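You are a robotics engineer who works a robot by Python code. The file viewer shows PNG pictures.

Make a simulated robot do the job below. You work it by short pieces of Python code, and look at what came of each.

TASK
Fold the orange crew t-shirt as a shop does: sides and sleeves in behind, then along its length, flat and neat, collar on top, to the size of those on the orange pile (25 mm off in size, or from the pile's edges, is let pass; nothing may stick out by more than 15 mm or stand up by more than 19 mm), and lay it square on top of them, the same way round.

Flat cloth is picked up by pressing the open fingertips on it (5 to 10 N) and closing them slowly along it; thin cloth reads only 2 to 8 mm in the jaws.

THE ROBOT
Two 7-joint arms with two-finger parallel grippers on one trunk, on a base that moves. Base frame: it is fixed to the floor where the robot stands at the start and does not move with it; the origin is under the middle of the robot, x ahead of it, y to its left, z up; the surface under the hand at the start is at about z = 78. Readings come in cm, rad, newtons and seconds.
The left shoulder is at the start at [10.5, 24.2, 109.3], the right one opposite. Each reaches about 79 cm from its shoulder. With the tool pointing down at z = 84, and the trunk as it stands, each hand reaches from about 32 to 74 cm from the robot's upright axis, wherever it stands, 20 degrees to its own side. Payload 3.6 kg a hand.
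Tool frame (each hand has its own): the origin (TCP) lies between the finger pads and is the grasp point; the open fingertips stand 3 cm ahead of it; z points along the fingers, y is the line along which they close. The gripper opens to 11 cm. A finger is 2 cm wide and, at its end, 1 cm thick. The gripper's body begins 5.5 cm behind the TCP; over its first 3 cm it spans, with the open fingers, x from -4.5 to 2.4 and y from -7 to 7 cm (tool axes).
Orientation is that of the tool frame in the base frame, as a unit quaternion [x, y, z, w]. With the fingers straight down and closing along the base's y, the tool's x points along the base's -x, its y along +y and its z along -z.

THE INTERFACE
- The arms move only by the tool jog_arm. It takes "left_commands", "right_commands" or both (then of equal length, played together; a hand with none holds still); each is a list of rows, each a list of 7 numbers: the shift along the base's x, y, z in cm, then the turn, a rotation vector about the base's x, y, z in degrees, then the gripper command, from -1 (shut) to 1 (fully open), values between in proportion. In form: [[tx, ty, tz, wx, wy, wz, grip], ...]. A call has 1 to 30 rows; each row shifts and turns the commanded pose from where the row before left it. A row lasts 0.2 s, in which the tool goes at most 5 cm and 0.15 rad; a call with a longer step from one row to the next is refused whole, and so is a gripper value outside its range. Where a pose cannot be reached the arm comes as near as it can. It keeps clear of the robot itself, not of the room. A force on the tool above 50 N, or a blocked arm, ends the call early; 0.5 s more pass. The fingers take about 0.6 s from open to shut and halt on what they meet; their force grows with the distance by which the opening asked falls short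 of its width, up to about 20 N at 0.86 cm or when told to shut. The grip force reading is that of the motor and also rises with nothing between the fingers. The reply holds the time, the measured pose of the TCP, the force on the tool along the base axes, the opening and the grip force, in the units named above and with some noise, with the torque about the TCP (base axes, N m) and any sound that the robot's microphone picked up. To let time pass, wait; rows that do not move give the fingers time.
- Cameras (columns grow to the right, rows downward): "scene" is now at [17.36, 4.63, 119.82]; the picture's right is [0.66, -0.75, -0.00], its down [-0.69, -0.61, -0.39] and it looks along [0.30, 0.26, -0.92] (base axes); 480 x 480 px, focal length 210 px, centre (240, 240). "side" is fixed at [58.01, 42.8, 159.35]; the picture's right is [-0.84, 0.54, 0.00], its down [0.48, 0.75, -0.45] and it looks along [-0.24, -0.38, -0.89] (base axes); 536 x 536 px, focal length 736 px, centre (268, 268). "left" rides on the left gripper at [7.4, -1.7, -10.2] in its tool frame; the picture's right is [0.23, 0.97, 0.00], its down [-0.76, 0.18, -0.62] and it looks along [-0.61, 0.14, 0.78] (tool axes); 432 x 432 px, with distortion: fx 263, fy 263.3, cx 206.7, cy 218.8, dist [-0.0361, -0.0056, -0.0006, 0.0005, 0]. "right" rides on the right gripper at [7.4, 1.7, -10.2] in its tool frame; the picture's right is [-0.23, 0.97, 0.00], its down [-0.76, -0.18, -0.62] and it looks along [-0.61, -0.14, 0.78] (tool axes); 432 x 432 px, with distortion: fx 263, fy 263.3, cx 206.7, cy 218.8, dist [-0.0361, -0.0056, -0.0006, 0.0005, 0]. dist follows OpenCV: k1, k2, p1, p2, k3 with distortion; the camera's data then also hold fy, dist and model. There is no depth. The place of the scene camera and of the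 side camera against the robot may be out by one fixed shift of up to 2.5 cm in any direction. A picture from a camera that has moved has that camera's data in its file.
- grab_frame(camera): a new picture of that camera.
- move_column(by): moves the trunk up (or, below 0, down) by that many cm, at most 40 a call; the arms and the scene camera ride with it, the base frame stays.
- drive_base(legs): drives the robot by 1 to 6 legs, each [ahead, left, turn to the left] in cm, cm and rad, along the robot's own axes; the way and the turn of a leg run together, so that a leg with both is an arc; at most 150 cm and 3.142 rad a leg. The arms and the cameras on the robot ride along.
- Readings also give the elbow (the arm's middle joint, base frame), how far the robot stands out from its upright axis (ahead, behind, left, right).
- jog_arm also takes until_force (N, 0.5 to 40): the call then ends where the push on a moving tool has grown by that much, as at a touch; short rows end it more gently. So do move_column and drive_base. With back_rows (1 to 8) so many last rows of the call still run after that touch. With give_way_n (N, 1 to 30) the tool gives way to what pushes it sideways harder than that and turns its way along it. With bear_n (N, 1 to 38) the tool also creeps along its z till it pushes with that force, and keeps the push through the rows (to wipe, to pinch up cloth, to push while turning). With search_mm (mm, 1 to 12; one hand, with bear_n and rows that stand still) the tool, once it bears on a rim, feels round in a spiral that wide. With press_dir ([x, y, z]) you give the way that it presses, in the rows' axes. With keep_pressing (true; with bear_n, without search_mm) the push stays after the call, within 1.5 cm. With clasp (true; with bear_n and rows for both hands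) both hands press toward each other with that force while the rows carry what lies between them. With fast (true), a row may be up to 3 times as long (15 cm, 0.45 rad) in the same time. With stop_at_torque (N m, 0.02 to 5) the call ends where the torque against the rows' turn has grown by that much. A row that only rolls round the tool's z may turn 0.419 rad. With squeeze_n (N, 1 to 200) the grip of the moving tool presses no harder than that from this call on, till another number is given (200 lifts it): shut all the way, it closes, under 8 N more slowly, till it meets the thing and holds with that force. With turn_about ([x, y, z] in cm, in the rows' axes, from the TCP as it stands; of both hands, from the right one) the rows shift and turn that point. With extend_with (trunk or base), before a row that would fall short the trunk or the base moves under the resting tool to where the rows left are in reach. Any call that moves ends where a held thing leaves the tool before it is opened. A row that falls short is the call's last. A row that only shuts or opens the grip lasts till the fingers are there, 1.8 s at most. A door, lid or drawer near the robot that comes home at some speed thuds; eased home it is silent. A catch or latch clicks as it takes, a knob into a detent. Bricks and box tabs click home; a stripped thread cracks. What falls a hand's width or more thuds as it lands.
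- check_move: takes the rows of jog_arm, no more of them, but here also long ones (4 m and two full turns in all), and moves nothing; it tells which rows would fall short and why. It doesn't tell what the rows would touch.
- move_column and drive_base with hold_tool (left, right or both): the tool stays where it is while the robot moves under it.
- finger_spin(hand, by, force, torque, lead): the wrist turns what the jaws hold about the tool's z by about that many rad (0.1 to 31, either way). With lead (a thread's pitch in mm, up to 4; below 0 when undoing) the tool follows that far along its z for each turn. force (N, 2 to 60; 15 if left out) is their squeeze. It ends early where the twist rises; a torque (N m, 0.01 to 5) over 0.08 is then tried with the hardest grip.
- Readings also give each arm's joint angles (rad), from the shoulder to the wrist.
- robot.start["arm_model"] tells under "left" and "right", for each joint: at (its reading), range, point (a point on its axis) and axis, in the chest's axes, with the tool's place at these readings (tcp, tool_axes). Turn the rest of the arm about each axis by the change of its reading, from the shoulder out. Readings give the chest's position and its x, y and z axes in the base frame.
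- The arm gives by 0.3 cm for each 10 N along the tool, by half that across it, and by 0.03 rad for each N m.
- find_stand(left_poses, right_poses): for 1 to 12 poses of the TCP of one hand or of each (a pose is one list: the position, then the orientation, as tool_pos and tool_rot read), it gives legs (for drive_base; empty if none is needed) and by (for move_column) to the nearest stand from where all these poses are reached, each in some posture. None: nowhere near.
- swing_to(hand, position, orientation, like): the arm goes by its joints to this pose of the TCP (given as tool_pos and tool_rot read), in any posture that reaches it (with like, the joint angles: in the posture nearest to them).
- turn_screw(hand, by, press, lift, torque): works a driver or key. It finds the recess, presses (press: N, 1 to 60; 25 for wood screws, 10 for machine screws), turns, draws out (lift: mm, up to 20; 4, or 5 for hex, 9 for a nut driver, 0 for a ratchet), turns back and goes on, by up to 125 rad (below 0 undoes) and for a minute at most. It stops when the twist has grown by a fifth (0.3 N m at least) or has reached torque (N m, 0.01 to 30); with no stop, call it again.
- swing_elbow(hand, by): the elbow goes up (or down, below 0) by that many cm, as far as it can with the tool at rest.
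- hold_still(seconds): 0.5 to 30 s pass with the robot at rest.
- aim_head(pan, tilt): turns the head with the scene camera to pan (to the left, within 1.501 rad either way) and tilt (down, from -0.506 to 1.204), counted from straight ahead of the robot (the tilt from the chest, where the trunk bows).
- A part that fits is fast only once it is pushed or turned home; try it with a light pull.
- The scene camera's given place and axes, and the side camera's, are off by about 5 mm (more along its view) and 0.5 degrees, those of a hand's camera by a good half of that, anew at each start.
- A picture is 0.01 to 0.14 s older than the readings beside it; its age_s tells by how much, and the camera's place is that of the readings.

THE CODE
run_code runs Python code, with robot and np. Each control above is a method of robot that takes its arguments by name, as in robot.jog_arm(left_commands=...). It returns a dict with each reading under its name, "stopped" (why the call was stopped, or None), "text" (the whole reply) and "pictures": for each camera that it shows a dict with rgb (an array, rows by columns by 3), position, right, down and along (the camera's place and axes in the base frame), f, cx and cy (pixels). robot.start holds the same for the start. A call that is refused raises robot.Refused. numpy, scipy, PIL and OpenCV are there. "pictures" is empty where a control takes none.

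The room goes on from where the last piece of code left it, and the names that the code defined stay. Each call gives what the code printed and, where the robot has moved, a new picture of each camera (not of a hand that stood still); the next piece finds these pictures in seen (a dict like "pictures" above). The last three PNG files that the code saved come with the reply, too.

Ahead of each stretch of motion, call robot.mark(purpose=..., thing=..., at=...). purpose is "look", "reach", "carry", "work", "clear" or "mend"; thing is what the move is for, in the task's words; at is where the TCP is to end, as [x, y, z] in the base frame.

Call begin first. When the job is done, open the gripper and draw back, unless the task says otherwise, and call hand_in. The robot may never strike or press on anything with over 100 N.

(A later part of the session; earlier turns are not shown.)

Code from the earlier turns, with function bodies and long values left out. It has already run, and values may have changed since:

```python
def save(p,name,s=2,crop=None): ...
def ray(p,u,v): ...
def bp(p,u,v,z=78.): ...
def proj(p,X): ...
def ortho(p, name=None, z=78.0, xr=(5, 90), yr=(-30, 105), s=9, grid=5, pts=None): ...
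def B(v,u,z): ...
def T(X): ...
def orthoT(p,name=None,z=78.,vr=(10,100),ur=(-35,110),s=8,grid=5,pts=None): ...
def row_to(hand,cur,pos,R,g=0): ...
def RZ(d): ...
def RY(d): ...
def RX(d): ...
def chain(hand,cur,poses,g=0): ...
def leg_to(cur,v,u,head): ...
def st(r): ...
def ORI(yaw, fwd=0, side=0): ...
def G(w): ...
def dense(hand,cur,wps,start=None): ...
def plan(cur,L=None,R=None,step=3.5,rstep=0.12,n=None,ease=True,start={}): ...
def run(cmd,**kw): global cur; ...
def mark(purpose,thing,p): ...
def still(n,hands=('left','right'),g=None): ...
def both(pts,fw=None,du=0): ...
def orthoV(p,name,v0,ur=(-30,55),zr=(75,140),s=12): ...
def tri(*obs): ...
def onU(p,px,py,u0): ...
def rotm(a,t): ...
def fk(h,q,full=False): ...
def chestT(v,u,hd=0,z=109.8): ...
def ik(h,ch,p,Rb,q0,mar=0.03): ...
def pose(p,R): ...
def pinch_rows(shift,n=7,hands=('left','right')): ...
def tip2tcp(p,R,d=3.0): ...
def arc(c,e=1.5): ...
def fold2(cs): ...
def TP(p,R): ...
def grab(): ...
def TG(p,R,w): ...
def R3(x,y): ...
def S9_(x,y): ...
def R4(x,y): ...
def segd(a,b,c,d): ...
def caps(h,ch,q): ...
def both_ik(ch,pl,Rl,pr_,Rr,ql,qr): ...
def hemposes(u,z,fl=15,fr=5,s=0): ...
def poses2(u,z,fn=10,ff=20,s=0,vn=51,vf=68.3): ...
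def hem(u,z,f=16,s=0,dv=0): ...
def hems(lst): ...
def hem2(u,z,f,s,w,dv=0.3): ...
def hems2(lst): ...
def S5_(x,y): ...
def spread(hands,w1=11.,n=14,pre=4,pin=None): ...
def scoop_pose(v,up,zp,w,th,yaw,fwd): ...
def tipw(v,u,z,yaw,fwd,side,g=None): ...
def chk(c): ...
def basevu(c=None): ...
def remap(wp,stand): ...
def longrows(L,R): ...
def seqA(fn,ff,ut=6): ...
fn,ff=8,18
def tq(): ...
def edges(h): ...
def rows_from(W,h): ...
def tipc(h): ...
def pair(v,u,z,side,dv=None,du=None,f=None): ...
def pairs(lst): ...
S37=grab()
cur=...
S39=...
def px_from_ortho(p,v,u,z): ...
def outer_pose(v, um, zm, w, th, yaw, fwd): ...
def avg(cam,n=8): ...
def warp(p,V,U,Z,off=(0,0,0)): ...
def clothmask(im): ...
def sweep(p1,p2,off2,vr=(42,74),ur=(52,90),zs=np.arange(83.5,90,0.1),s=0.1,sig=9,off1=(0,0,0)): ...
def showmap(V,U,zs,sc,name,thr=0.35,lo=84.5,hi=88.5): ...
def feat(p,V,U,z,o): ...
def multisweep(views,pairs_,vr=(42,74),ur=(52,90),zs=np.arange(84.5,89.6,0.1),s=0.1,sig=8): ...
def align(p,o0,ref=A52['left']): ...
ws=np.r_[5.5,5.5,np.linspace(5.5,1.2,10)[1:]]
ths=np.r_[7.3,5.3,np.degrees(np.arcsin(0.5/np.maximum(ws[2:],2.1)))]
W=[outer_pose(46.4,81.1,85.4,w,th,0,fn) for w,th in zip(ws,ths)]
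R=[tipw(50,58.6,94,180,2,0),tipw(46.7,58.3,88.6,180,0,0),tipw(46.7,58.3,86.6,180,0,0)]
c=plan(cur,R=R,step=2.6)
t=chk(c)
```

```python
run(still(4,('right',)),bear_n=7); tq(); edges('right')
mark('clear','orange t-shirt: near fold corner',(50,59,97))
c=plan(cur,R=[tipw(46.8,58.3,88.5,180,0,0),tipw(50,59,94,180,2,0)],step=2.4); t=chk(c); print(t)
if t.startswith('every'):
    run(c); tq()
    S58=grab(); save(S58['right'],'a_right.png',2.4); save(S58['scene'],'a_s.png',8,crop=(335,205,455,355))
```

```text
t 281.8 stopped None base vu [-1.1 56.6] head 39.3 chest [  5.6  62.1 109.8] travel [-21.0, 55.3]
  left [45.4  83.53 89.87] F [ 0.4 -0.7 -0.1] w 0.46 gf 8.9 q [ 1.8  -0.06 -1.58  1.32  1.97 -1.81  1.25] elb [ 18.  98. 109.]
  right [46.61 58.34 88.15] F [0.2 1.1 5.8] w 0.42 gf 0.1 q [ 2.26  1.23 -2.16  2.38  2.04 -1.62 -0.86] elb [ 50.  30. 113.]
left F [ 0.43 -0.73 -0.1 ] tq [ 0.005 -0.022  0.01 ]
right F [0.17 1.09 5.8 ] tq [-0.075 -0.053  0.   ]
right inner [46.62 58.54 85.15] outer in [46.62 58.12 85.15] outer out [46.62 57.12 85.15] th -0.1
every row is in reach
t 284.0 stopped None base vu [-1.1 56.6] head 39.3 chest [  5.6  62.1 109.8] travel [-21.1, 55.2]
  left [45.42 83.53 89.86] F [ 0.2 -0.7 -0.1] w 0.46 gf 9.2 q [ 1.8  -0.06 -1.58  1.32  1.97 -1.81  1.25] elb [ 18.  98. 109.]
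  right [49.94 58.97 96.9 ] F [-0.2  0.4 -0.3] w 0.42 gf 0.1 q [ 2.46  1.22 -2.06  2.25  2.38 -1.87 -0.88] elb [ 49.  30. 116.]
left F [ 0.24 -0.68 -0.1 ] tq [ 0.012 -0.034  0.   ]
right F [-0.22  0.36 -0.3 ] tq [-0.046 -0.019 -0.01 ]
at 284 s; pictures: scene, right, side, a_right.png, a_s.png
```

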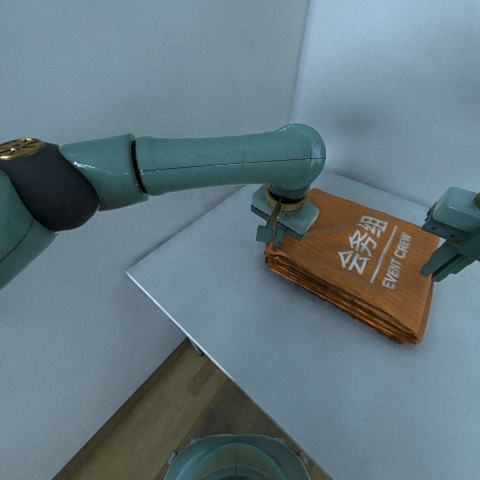

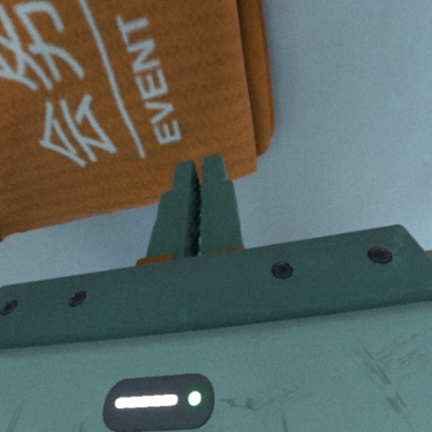

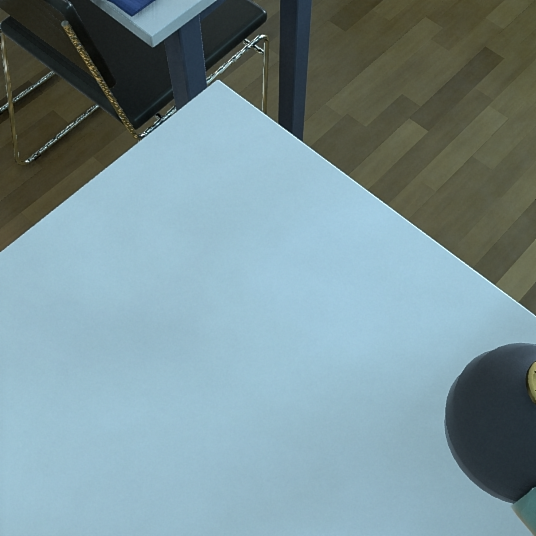

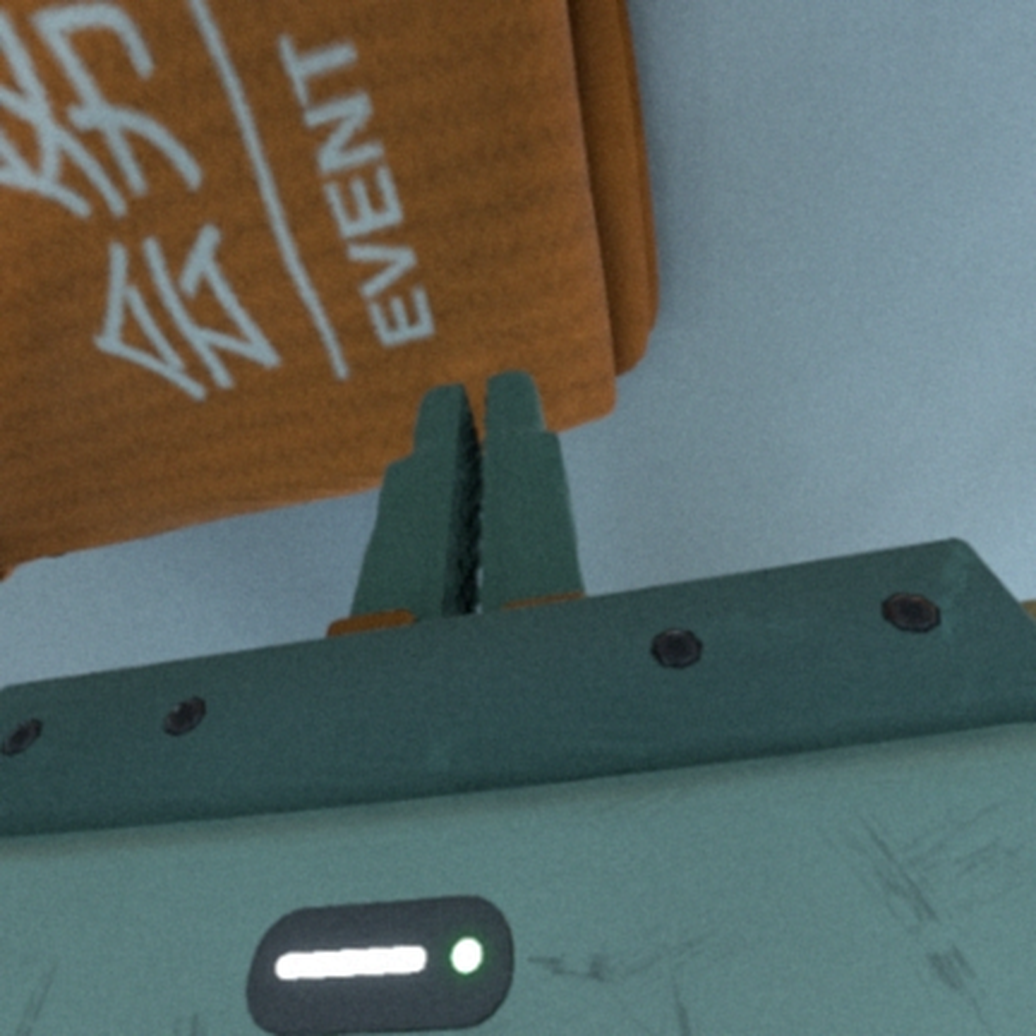

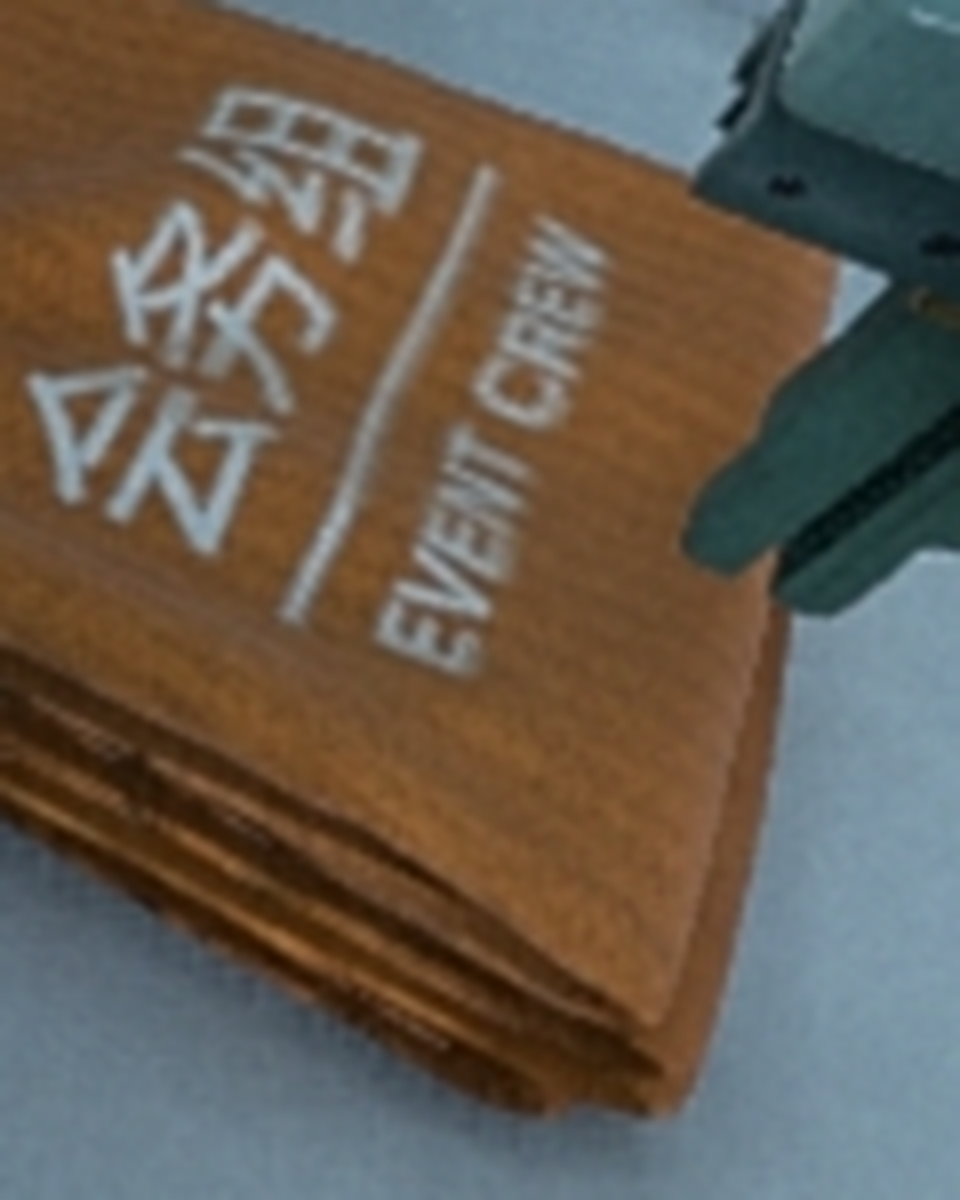

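```python
mark('clear','orange t-shirt, near shoulder',(45.5,86,89.8))
ws=np.linspace(0.5,6.0,8); ths=np.linspace(5,11,8); zs=np.interp(np.arange(8),[0,2,7],[86.85,86.4,86.4])
W=[outer_pose(45.9,83.55,z,w,th,0,fn) for w,th,z in zip(ws,ths,zs)]
c={'left_commands':rows_from(W,'left')+[[0,0,0,0,0,0,G(6.0)]]}; t=chk(c); print(t)
if t.startswith('every'):
    run(c); S59=grab()
    mark('clear','orange t-shirt on the pile',(43.6,76,105))
    L=[tipw(45.5,85.5,91.5,0,fn,7),tipw(44,76,102,0,fn,-6,G(3))]; R=[tipw(55,61,98.5,180,4,0,G(2)),tipw(67,66,105,180,9,0,G(3))]
    c=plan(cur,L=L,R=R,step=3); t=chk(c); print(t)
    if t.startswith('every'):
        run(c)
        A60={k:avg(k) for k in ('left','right','scene')}
        orthoT(A60['left'],'a_l.png',86.3,(38,78),(48,94),22,2)
        orthoT(A60['right'],'a_r.png',86.3,(38,78),(48,94),22,2)
        save(S59['left'],'a_left.png',2.4)
```

```text
every row is in reach
t 285.8 stopped None base vu [-1.1 56.6] head 39.3 chest [  5.6  62.1 109.8] travel [-21.1, 55.2]
  left [45.49 85.93 89.91] F [ 0.1 -0.2  0.1] w 6.04 gf 0.1 q [ 1.83 -0.06 -1.62  1.31  1.95 -1.85  1.25] elb [ 18.  98. 110.]
  right [49.92 58.99 96.88] F [-0.2  0.5 -0.3] w 0.42 gf 0.1 q [ 2.46  1.22 -2.06  2.25  2.38 -1.87 -0.88] elb [ 49.  30. 116.]
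every row is in reach
t 288.7 stopped None base vu [-1.1 56.6] head 39.3 chest [  5.6  62.1 109.8] travel [-21.1, 55.2]
  left [ 43.55  76.27 104.9 ] F [-0.4  0.3 -0.2] w 2.93 gf 0.1 q [ 2.09 -0.12 -1.43  1.29  2.4  -1.92  1.39] elb [ 18.  95. 118.]
  right [ 66.56  65.91 107.96] F [-0.2  0.4 -0.1] w 3.12 gf 0.0 q [ 2.42  0.85 -1.95  1.42  2.48 -2.04 -1.26] elb [ 51.  40. 121.]
at 289 s; pictures: scene, right, left, side, a_l.png, a_r.png, a_left.png
```

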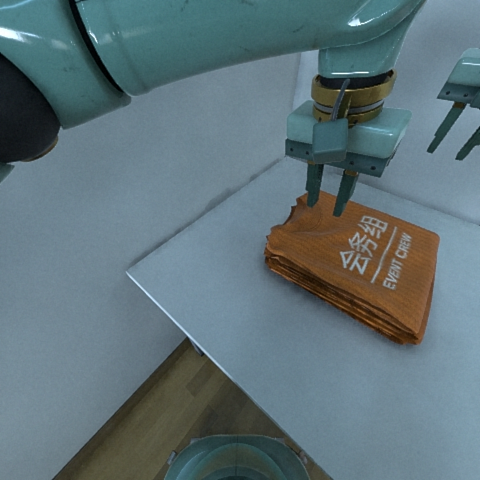

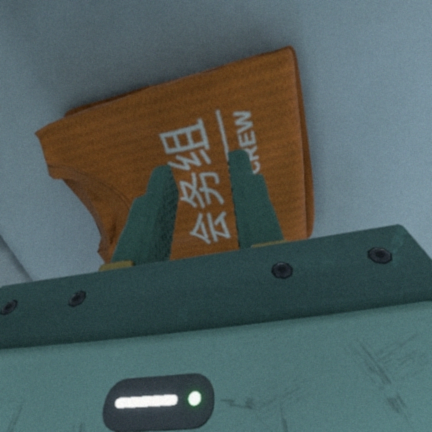

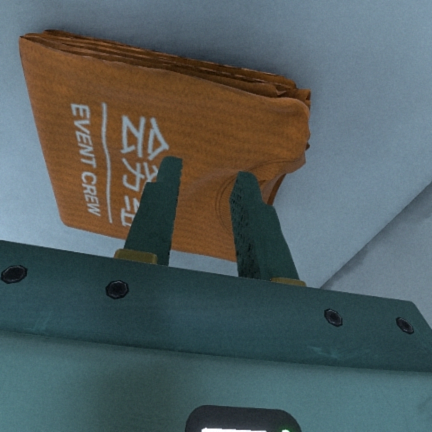

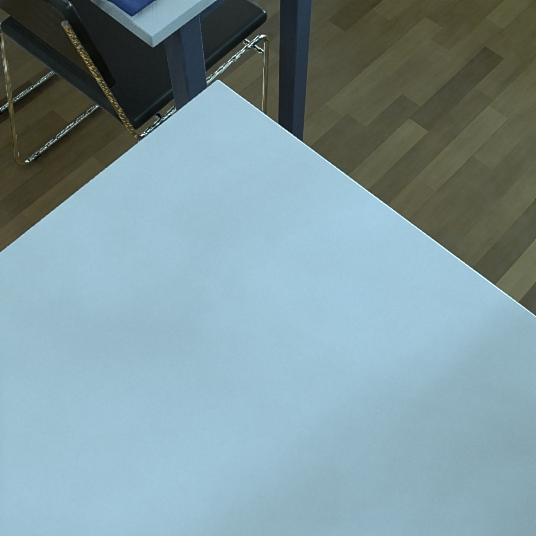

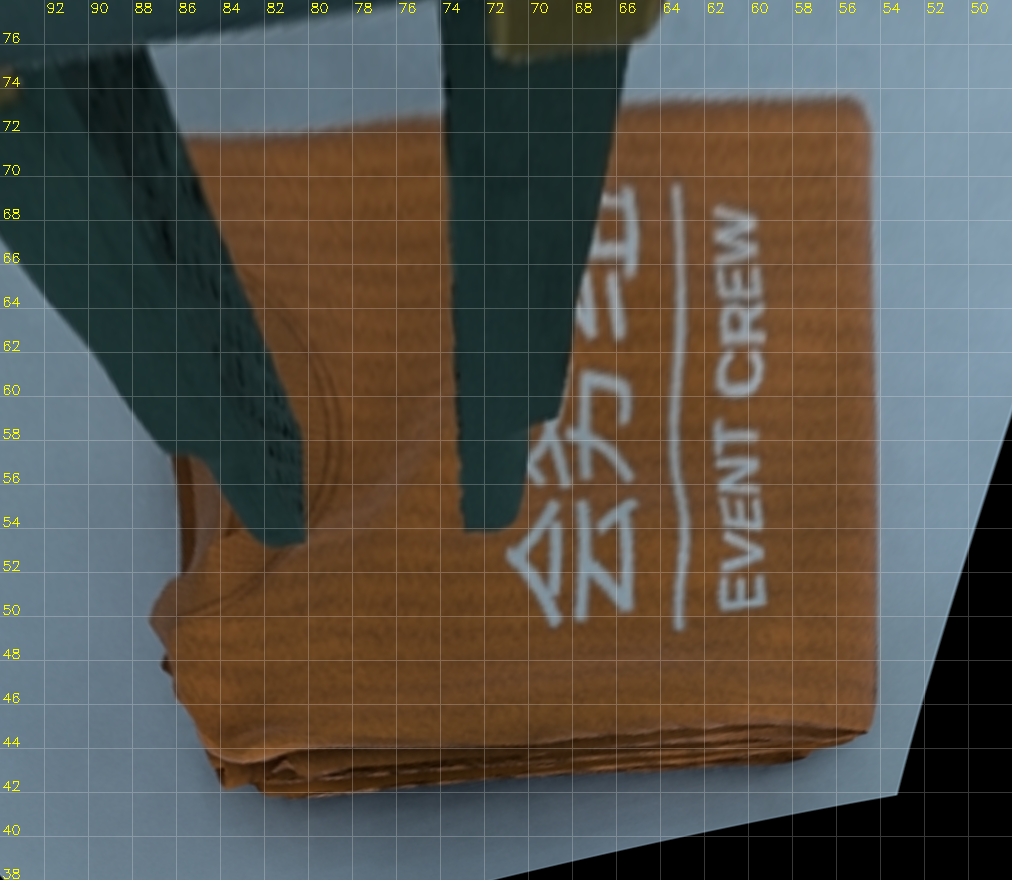

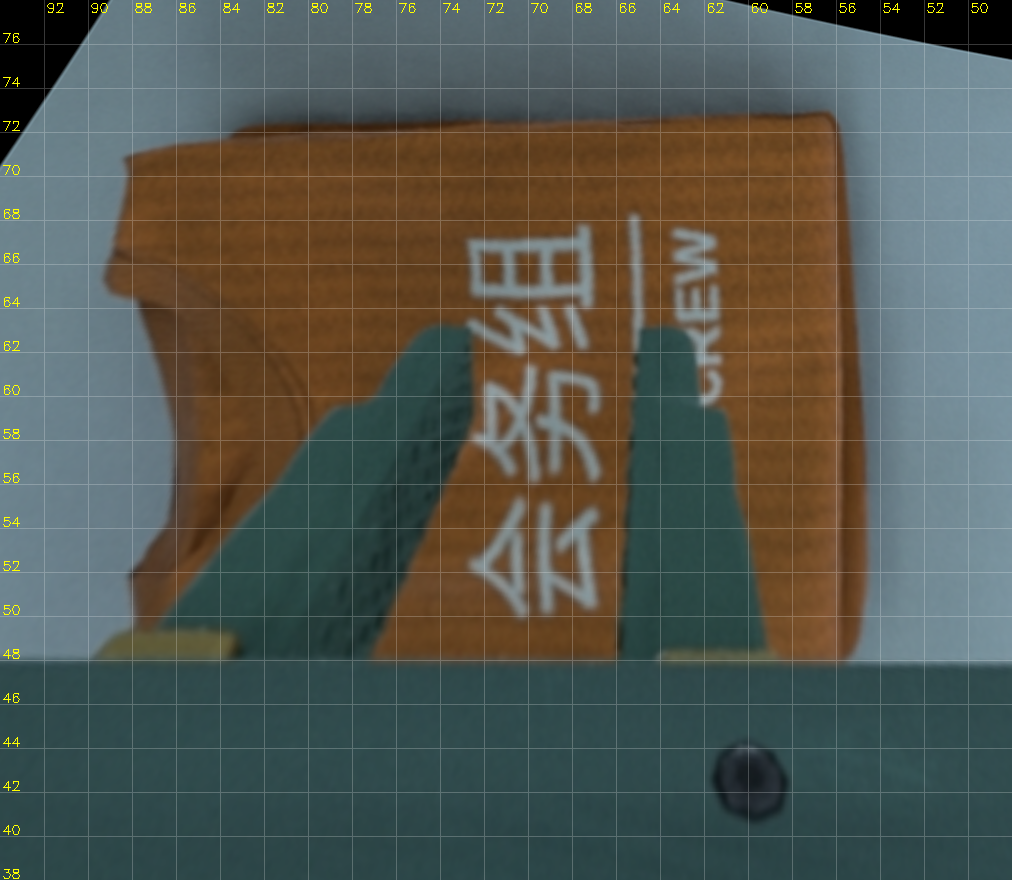

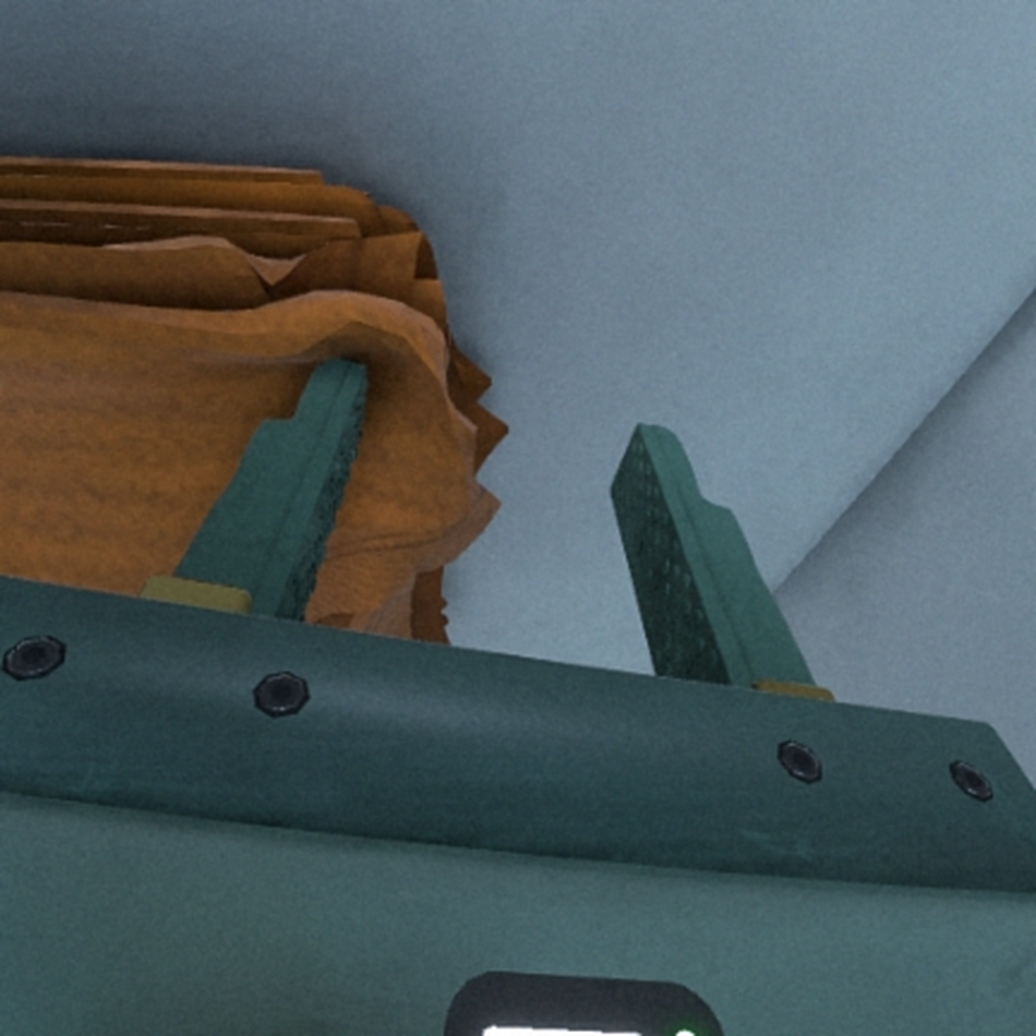

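```python
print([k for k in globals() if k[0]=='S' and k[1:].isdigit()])
p0=robot.start['pictures']
orthoT(p0['side'],'a_0.png',78.6,(25,90),(-20,55),13,5)
orthoT(A60['scene'],'a_s.png',86.3,(36,76),(48,94),22,2)
views={'L':(A60['left'],(0,0,0))}
best=None
for du in (1.2,1.35,1.5,1.65):
    V,U,zs,sc=multisweep({'L':(A60['left'],(0,0,0)),'R':(A60['right'],(0.1,du,0))},[('L','R')],vr=(47,74),zs=np.arange(85,88.6,0.2))
    m=sc.max(0); q=np.mean(m[m>0.1]); print(du,q.round(3))
    if best is None or q>best[0]: best=(q,du)
views={'L':(A60['left'],(0,0,0)),'R':(A60['right'],(0.1,best[1],0)),'S':(A60['scene'],(-1.6,0.5,0))}
M=multisweep(views,[('L','R'),('S','R'),('S','L')])
Z3,Q3=showmap(*M,'a_h.png',thr=0.25); print(np.percentile(Z3[Q3>0.35],[5,25,50,75,95,99]))
```

```text
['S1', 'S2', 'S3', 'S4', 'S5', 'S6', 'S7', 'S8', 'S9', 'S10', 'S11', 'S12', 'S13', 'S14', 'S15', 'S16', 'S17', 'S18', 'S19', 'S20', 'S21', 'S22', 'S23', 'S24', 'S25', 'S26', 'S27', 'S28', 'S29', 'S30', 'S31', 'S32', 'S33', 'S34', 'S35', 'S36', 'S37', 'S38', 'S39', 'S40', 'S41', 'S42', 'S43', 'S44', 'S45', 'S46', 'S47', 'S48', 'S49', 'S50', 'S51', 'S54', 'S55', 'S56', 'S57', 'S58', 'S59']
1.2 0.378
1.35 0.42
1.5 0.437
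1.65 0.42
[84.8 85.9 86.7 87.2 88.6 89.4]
at 289 s; pictures: a_0.png, a_s.png, a_h.png
```

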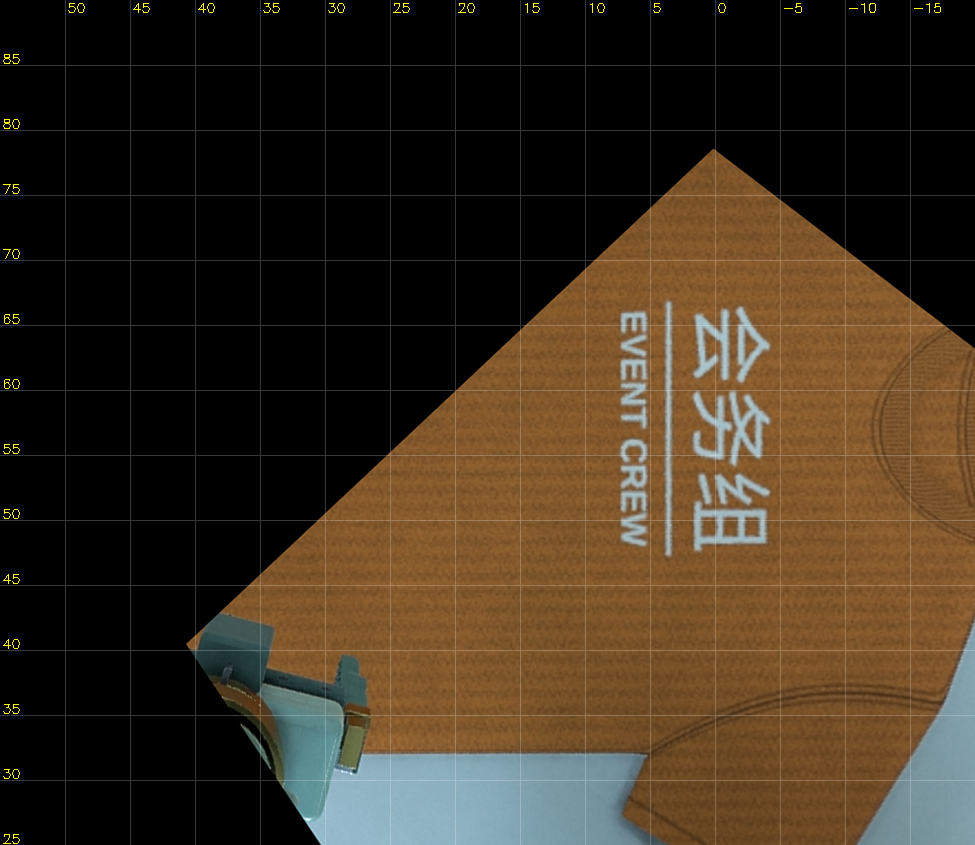

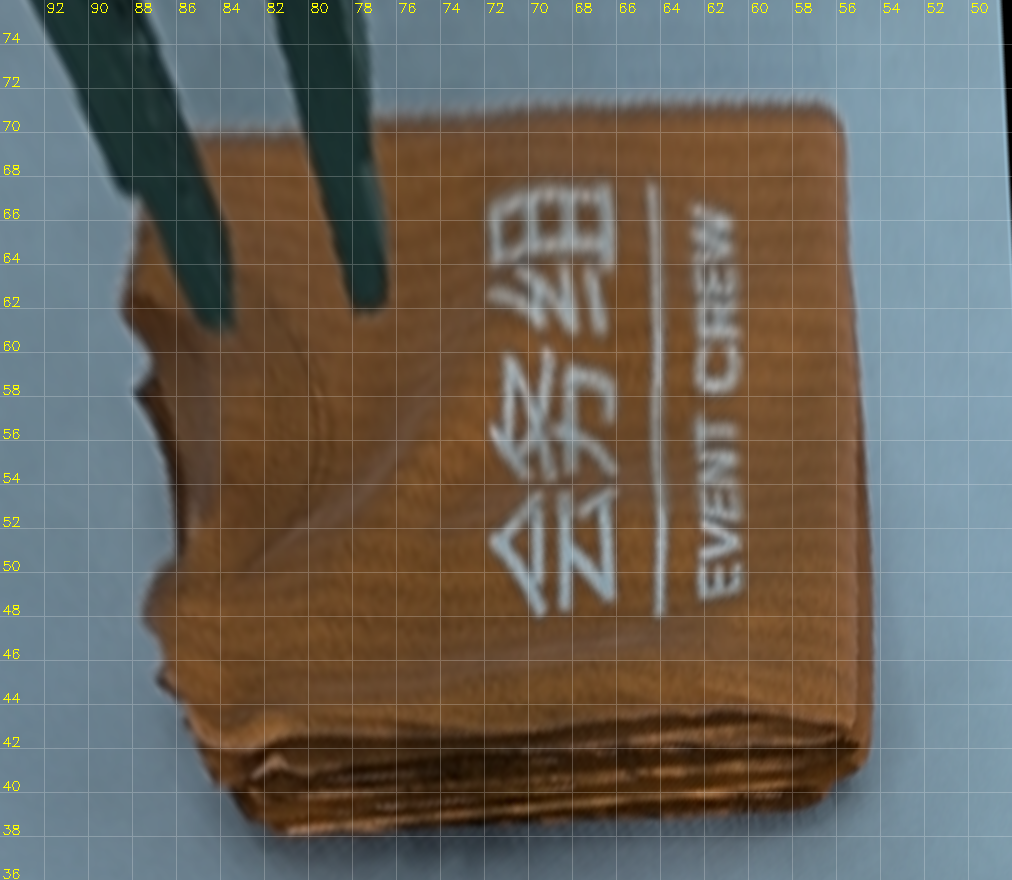

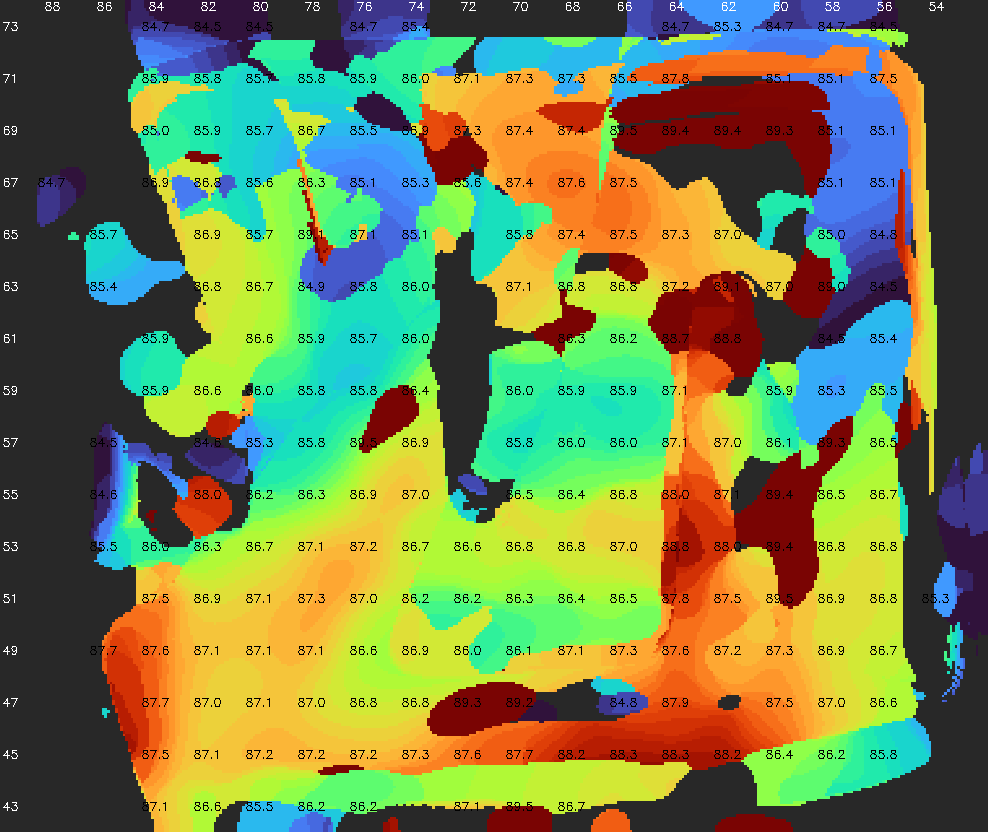

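```python
orthoT(p0['scene'],'a_0.png',78.5,(35,80),(-28,15),20,2)
save(A60['left'],'a_left.png',8,crop=(215,75,325,205))
save(A60['right'],'a_right.png',7,crop=(25,100,150,275))
```

```text
at 289 s; pictures: a_0.png, a_left.png, a_right.png
```

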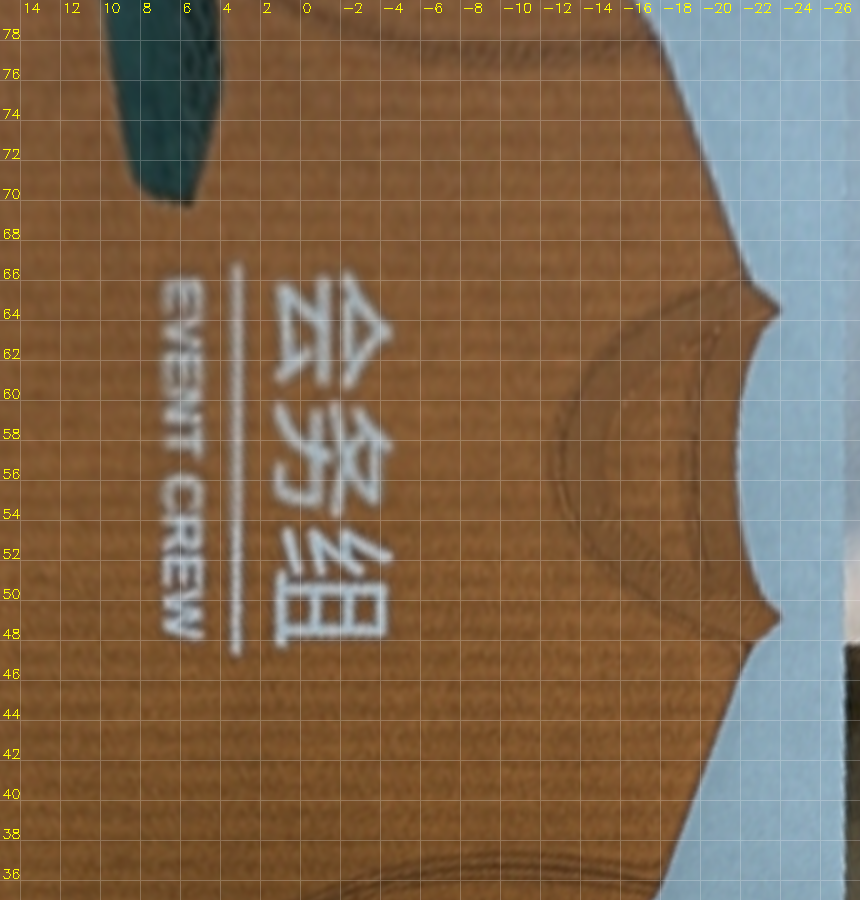

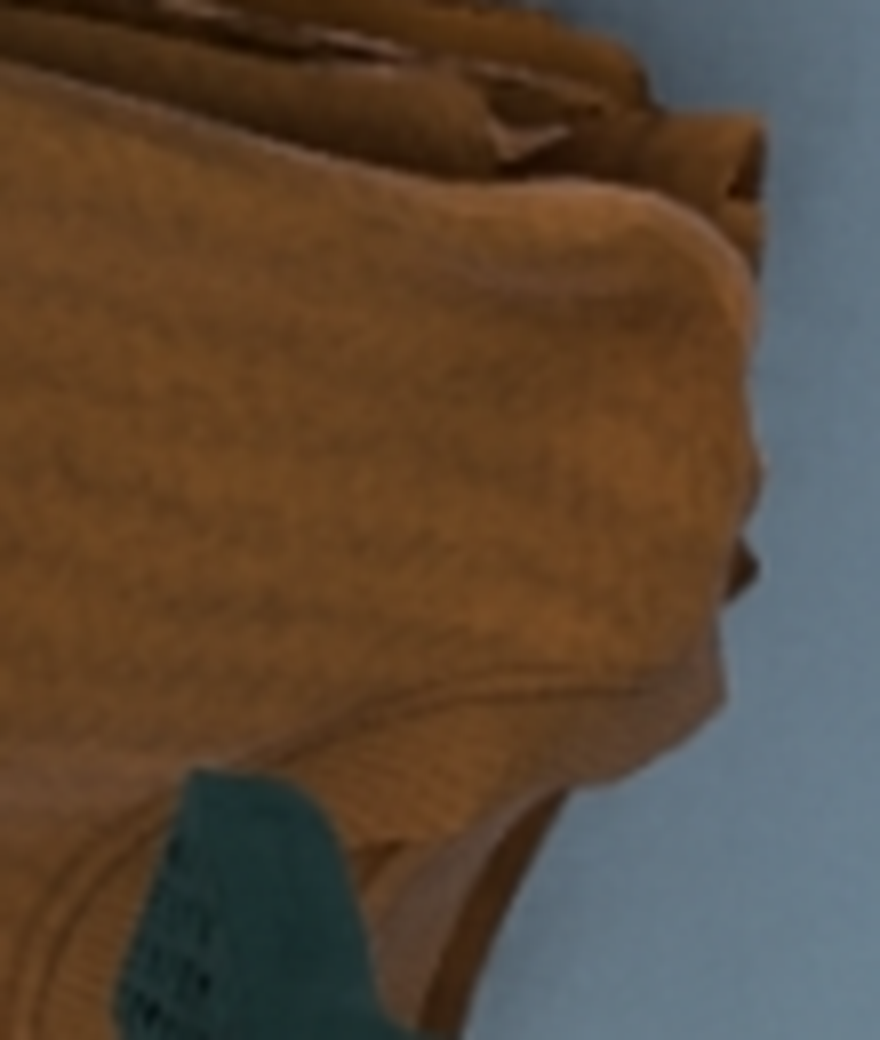

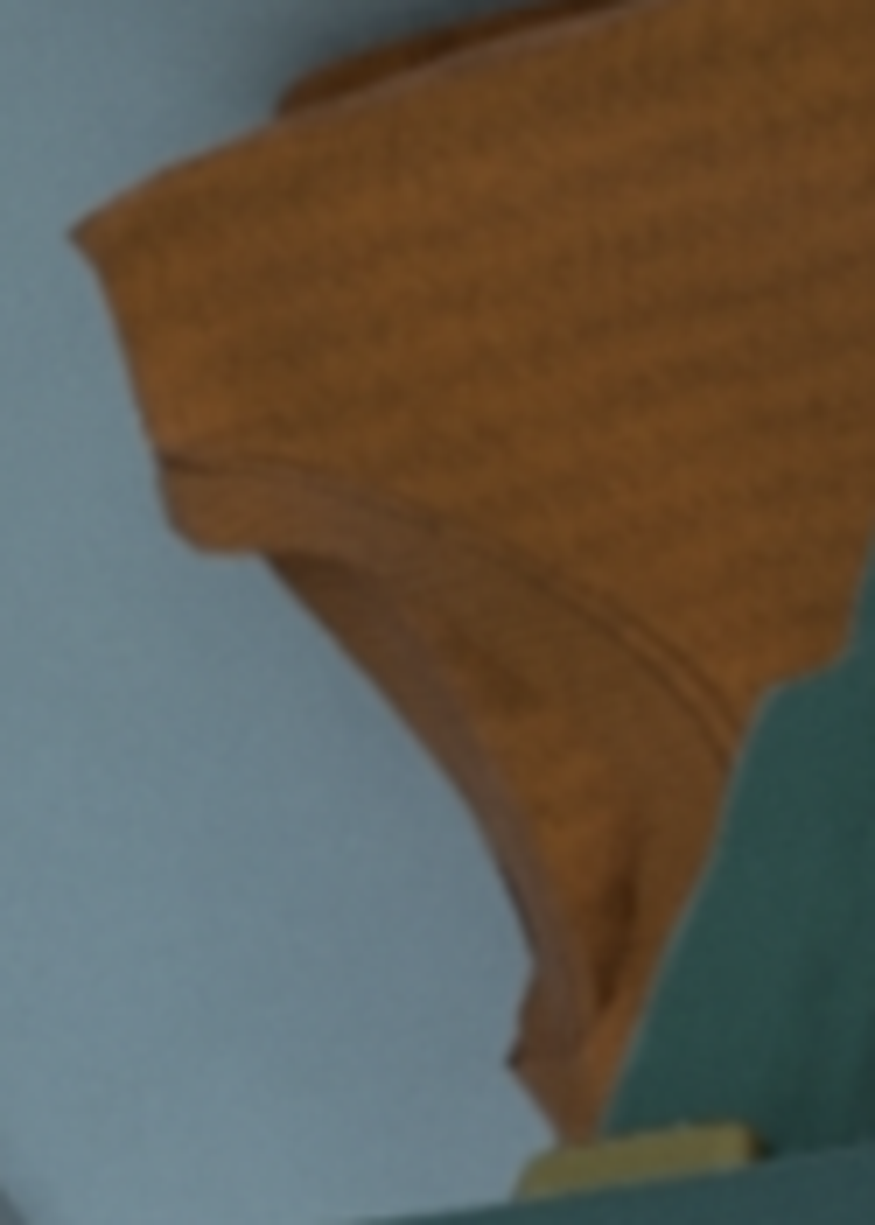

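```python
def sh(p,o):
    q=dict(p); q['position']=np.array(p['position'])-B(*o); return q
R60=sh(A60['right'],(0.1,1.45,0)); L60=A60['left']; S60=sh(A60['scene'],(-1.6,0.5,0))
print('near tip',tri((S59['left'],500/2.4,503/2.4),(L60,215+725/8,75+700/8)))
print('near tip LR',tri((R60,25+510/7,100+1062/7),(L60,215+725/8,75+700/8)))
print('pile near tip',tri((S59['left'],509/2.4,430/2.4),(L60,215+760/8,75+575/8)))
print('pile near tip',tri((S59['left'],509/2.4,430/2.4),(S39['left'],342,224),(S37['left'],938/2.4,324/2.4)))
save(S59['left'],'a_left.png',7,crop=(110,100,230,275))
save(S59['scene'],'a_s.png',12,crop=(255,180,345,275))
save(A60['scene'],'a_s2.png',12,crop=(255,180,345,275))
```

```text
near tip (array([50.33, 87.78, 85.27]), array([0.04, 0.04]))
near tip LR (array([50.64, 87.93, 84.58]), array([0.1, 0.1]))
pile near tip (array([49.39, 88.26, 82.82]), array([0.04, 0.04]))
pile near tip (array([49.46, 88.38, 82.4 ]), array([0.22, 0.23, 0.38]))
at 289 s; pictures: a_left.png, a_s.png, a_s2.png
```

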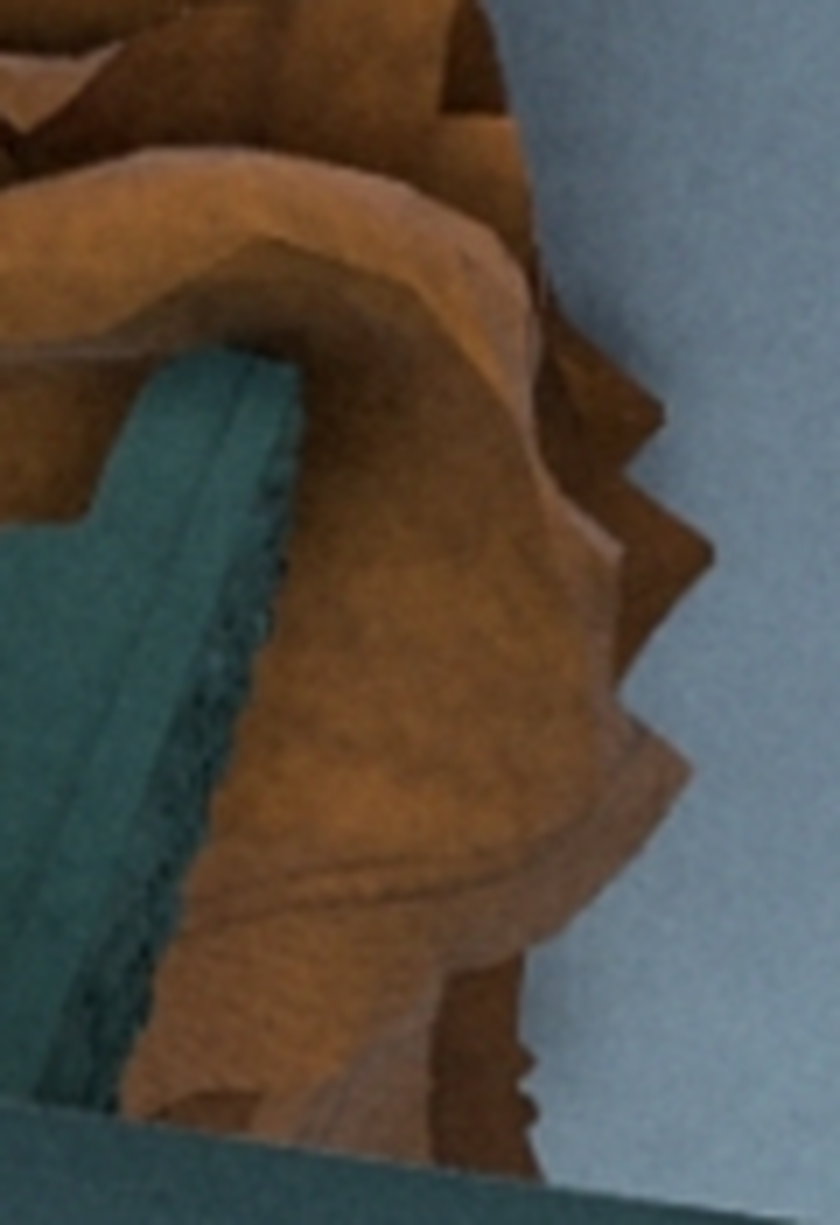

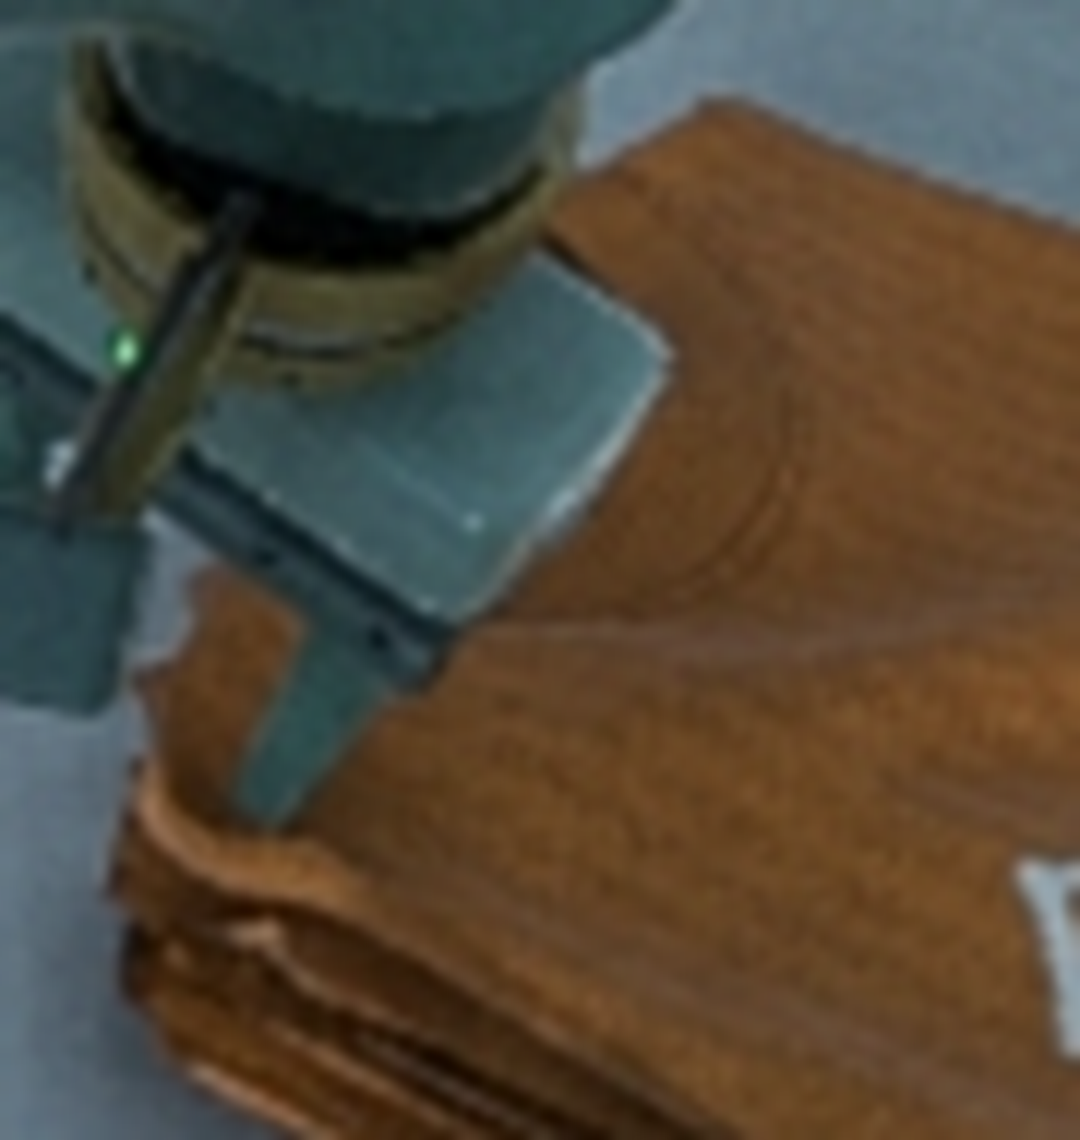

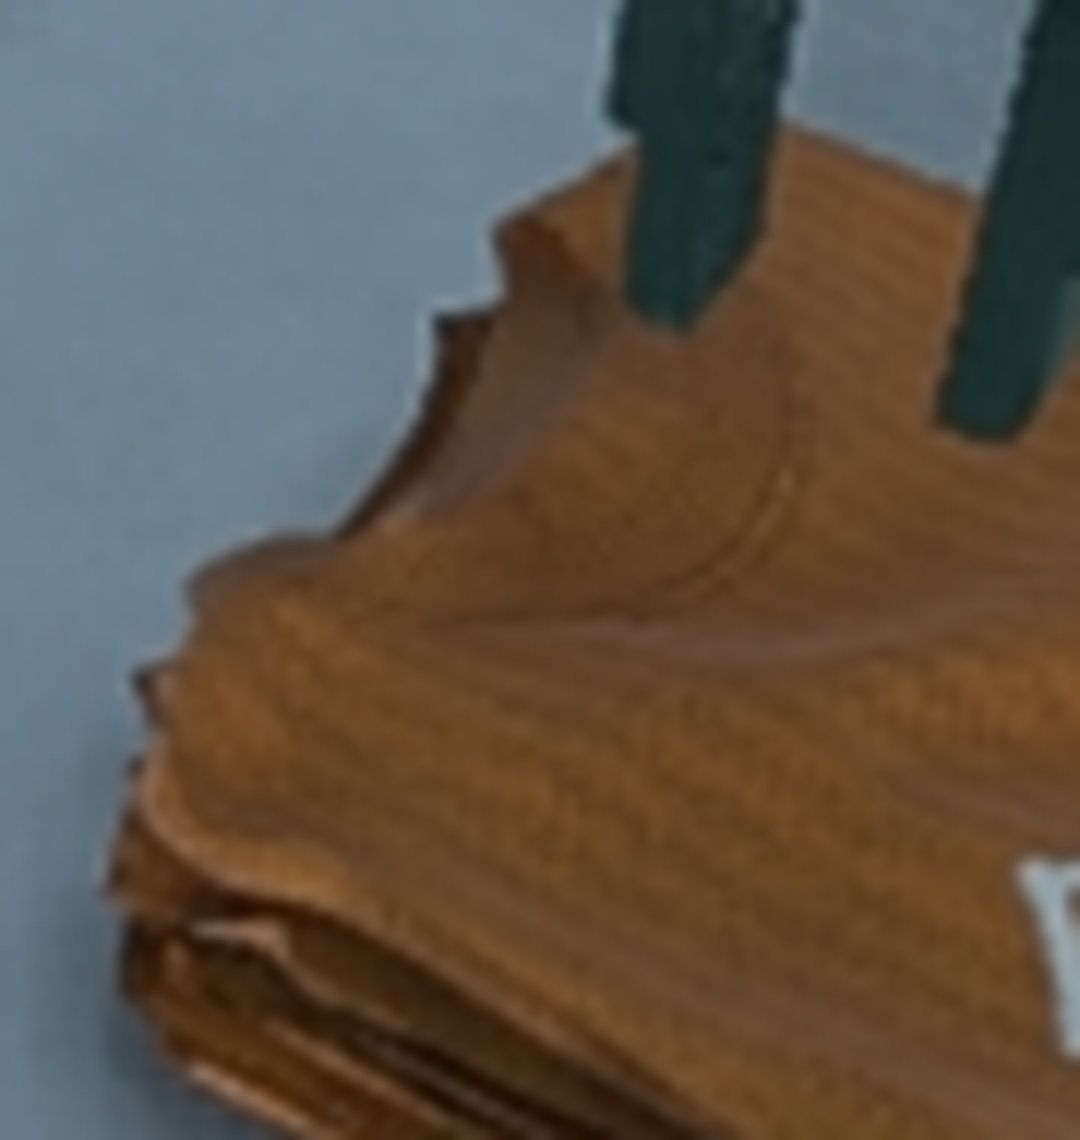

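```python
ql,qr=np.array(cur['left_joint angles']),np.array(cur['right_joint angles']); ch=chestT(-1.1,56.6,39.3)
a=tipw(41,81,99.5,0,8,2); b=tipw(58.3,84.8,88,180,4,0,G(0.4))
print(both_ik(ch,a[0],a[1],b[0],b[1],ql,qr)[2])
c=plan(cur,L=[tipw(42,79,101,0,8,-2),a],R=[tipw(61.5,79,96,180,6,0,G(0.4)),b],step=3); t=chk(c); print(t)
if t.startswith('every'):
    mark('mend','orange t-shirt: back of the collar, to slide it out flat',(58.1,84.8,88))
    run(c)
    S61=grab(); orthoT(S61['right'],'a_r.png',85.8,(48,68),(76,94),44,2); save(S61['left'],'a_left.png',2.4); save(S61['right'],'a_right.png',2.4)
```

```text
errL 0.0 errR 0.0 q4 1.50 1.17 q5 2.34 2.29 q7 1.43 -1.19 gap 5.1 elbL [ 16.  99. 118.] elbR [ 50.  57. 114.]
every row is in reach
t 291.8 stopped None base vu [-1.1 56.6] head 39.3 chest [  5.6  62.1 109.8] travel [-21.1, 55.2]
  left [ 40.6   80.91 102.54] F [-0.2 -0.1 -0.2] w 2.93 gf 0.0 q [ 2.09  0.02 -1.5   1.51  2.34 -1.93  1.44] elb [ 16.  99. 118.]
  right [58.08 84.86 90.98] F [-0.3  0.7  0.1] w 0.49 gf 0.1 q [ 2.02  0.37 -1.93  1.2   2.28 -1.65 -1.16] elb [ 51.  57. 115.]
at 292 s; pictures: scene, right, left, side, a_r.png, a_left.png, a_right.png
```

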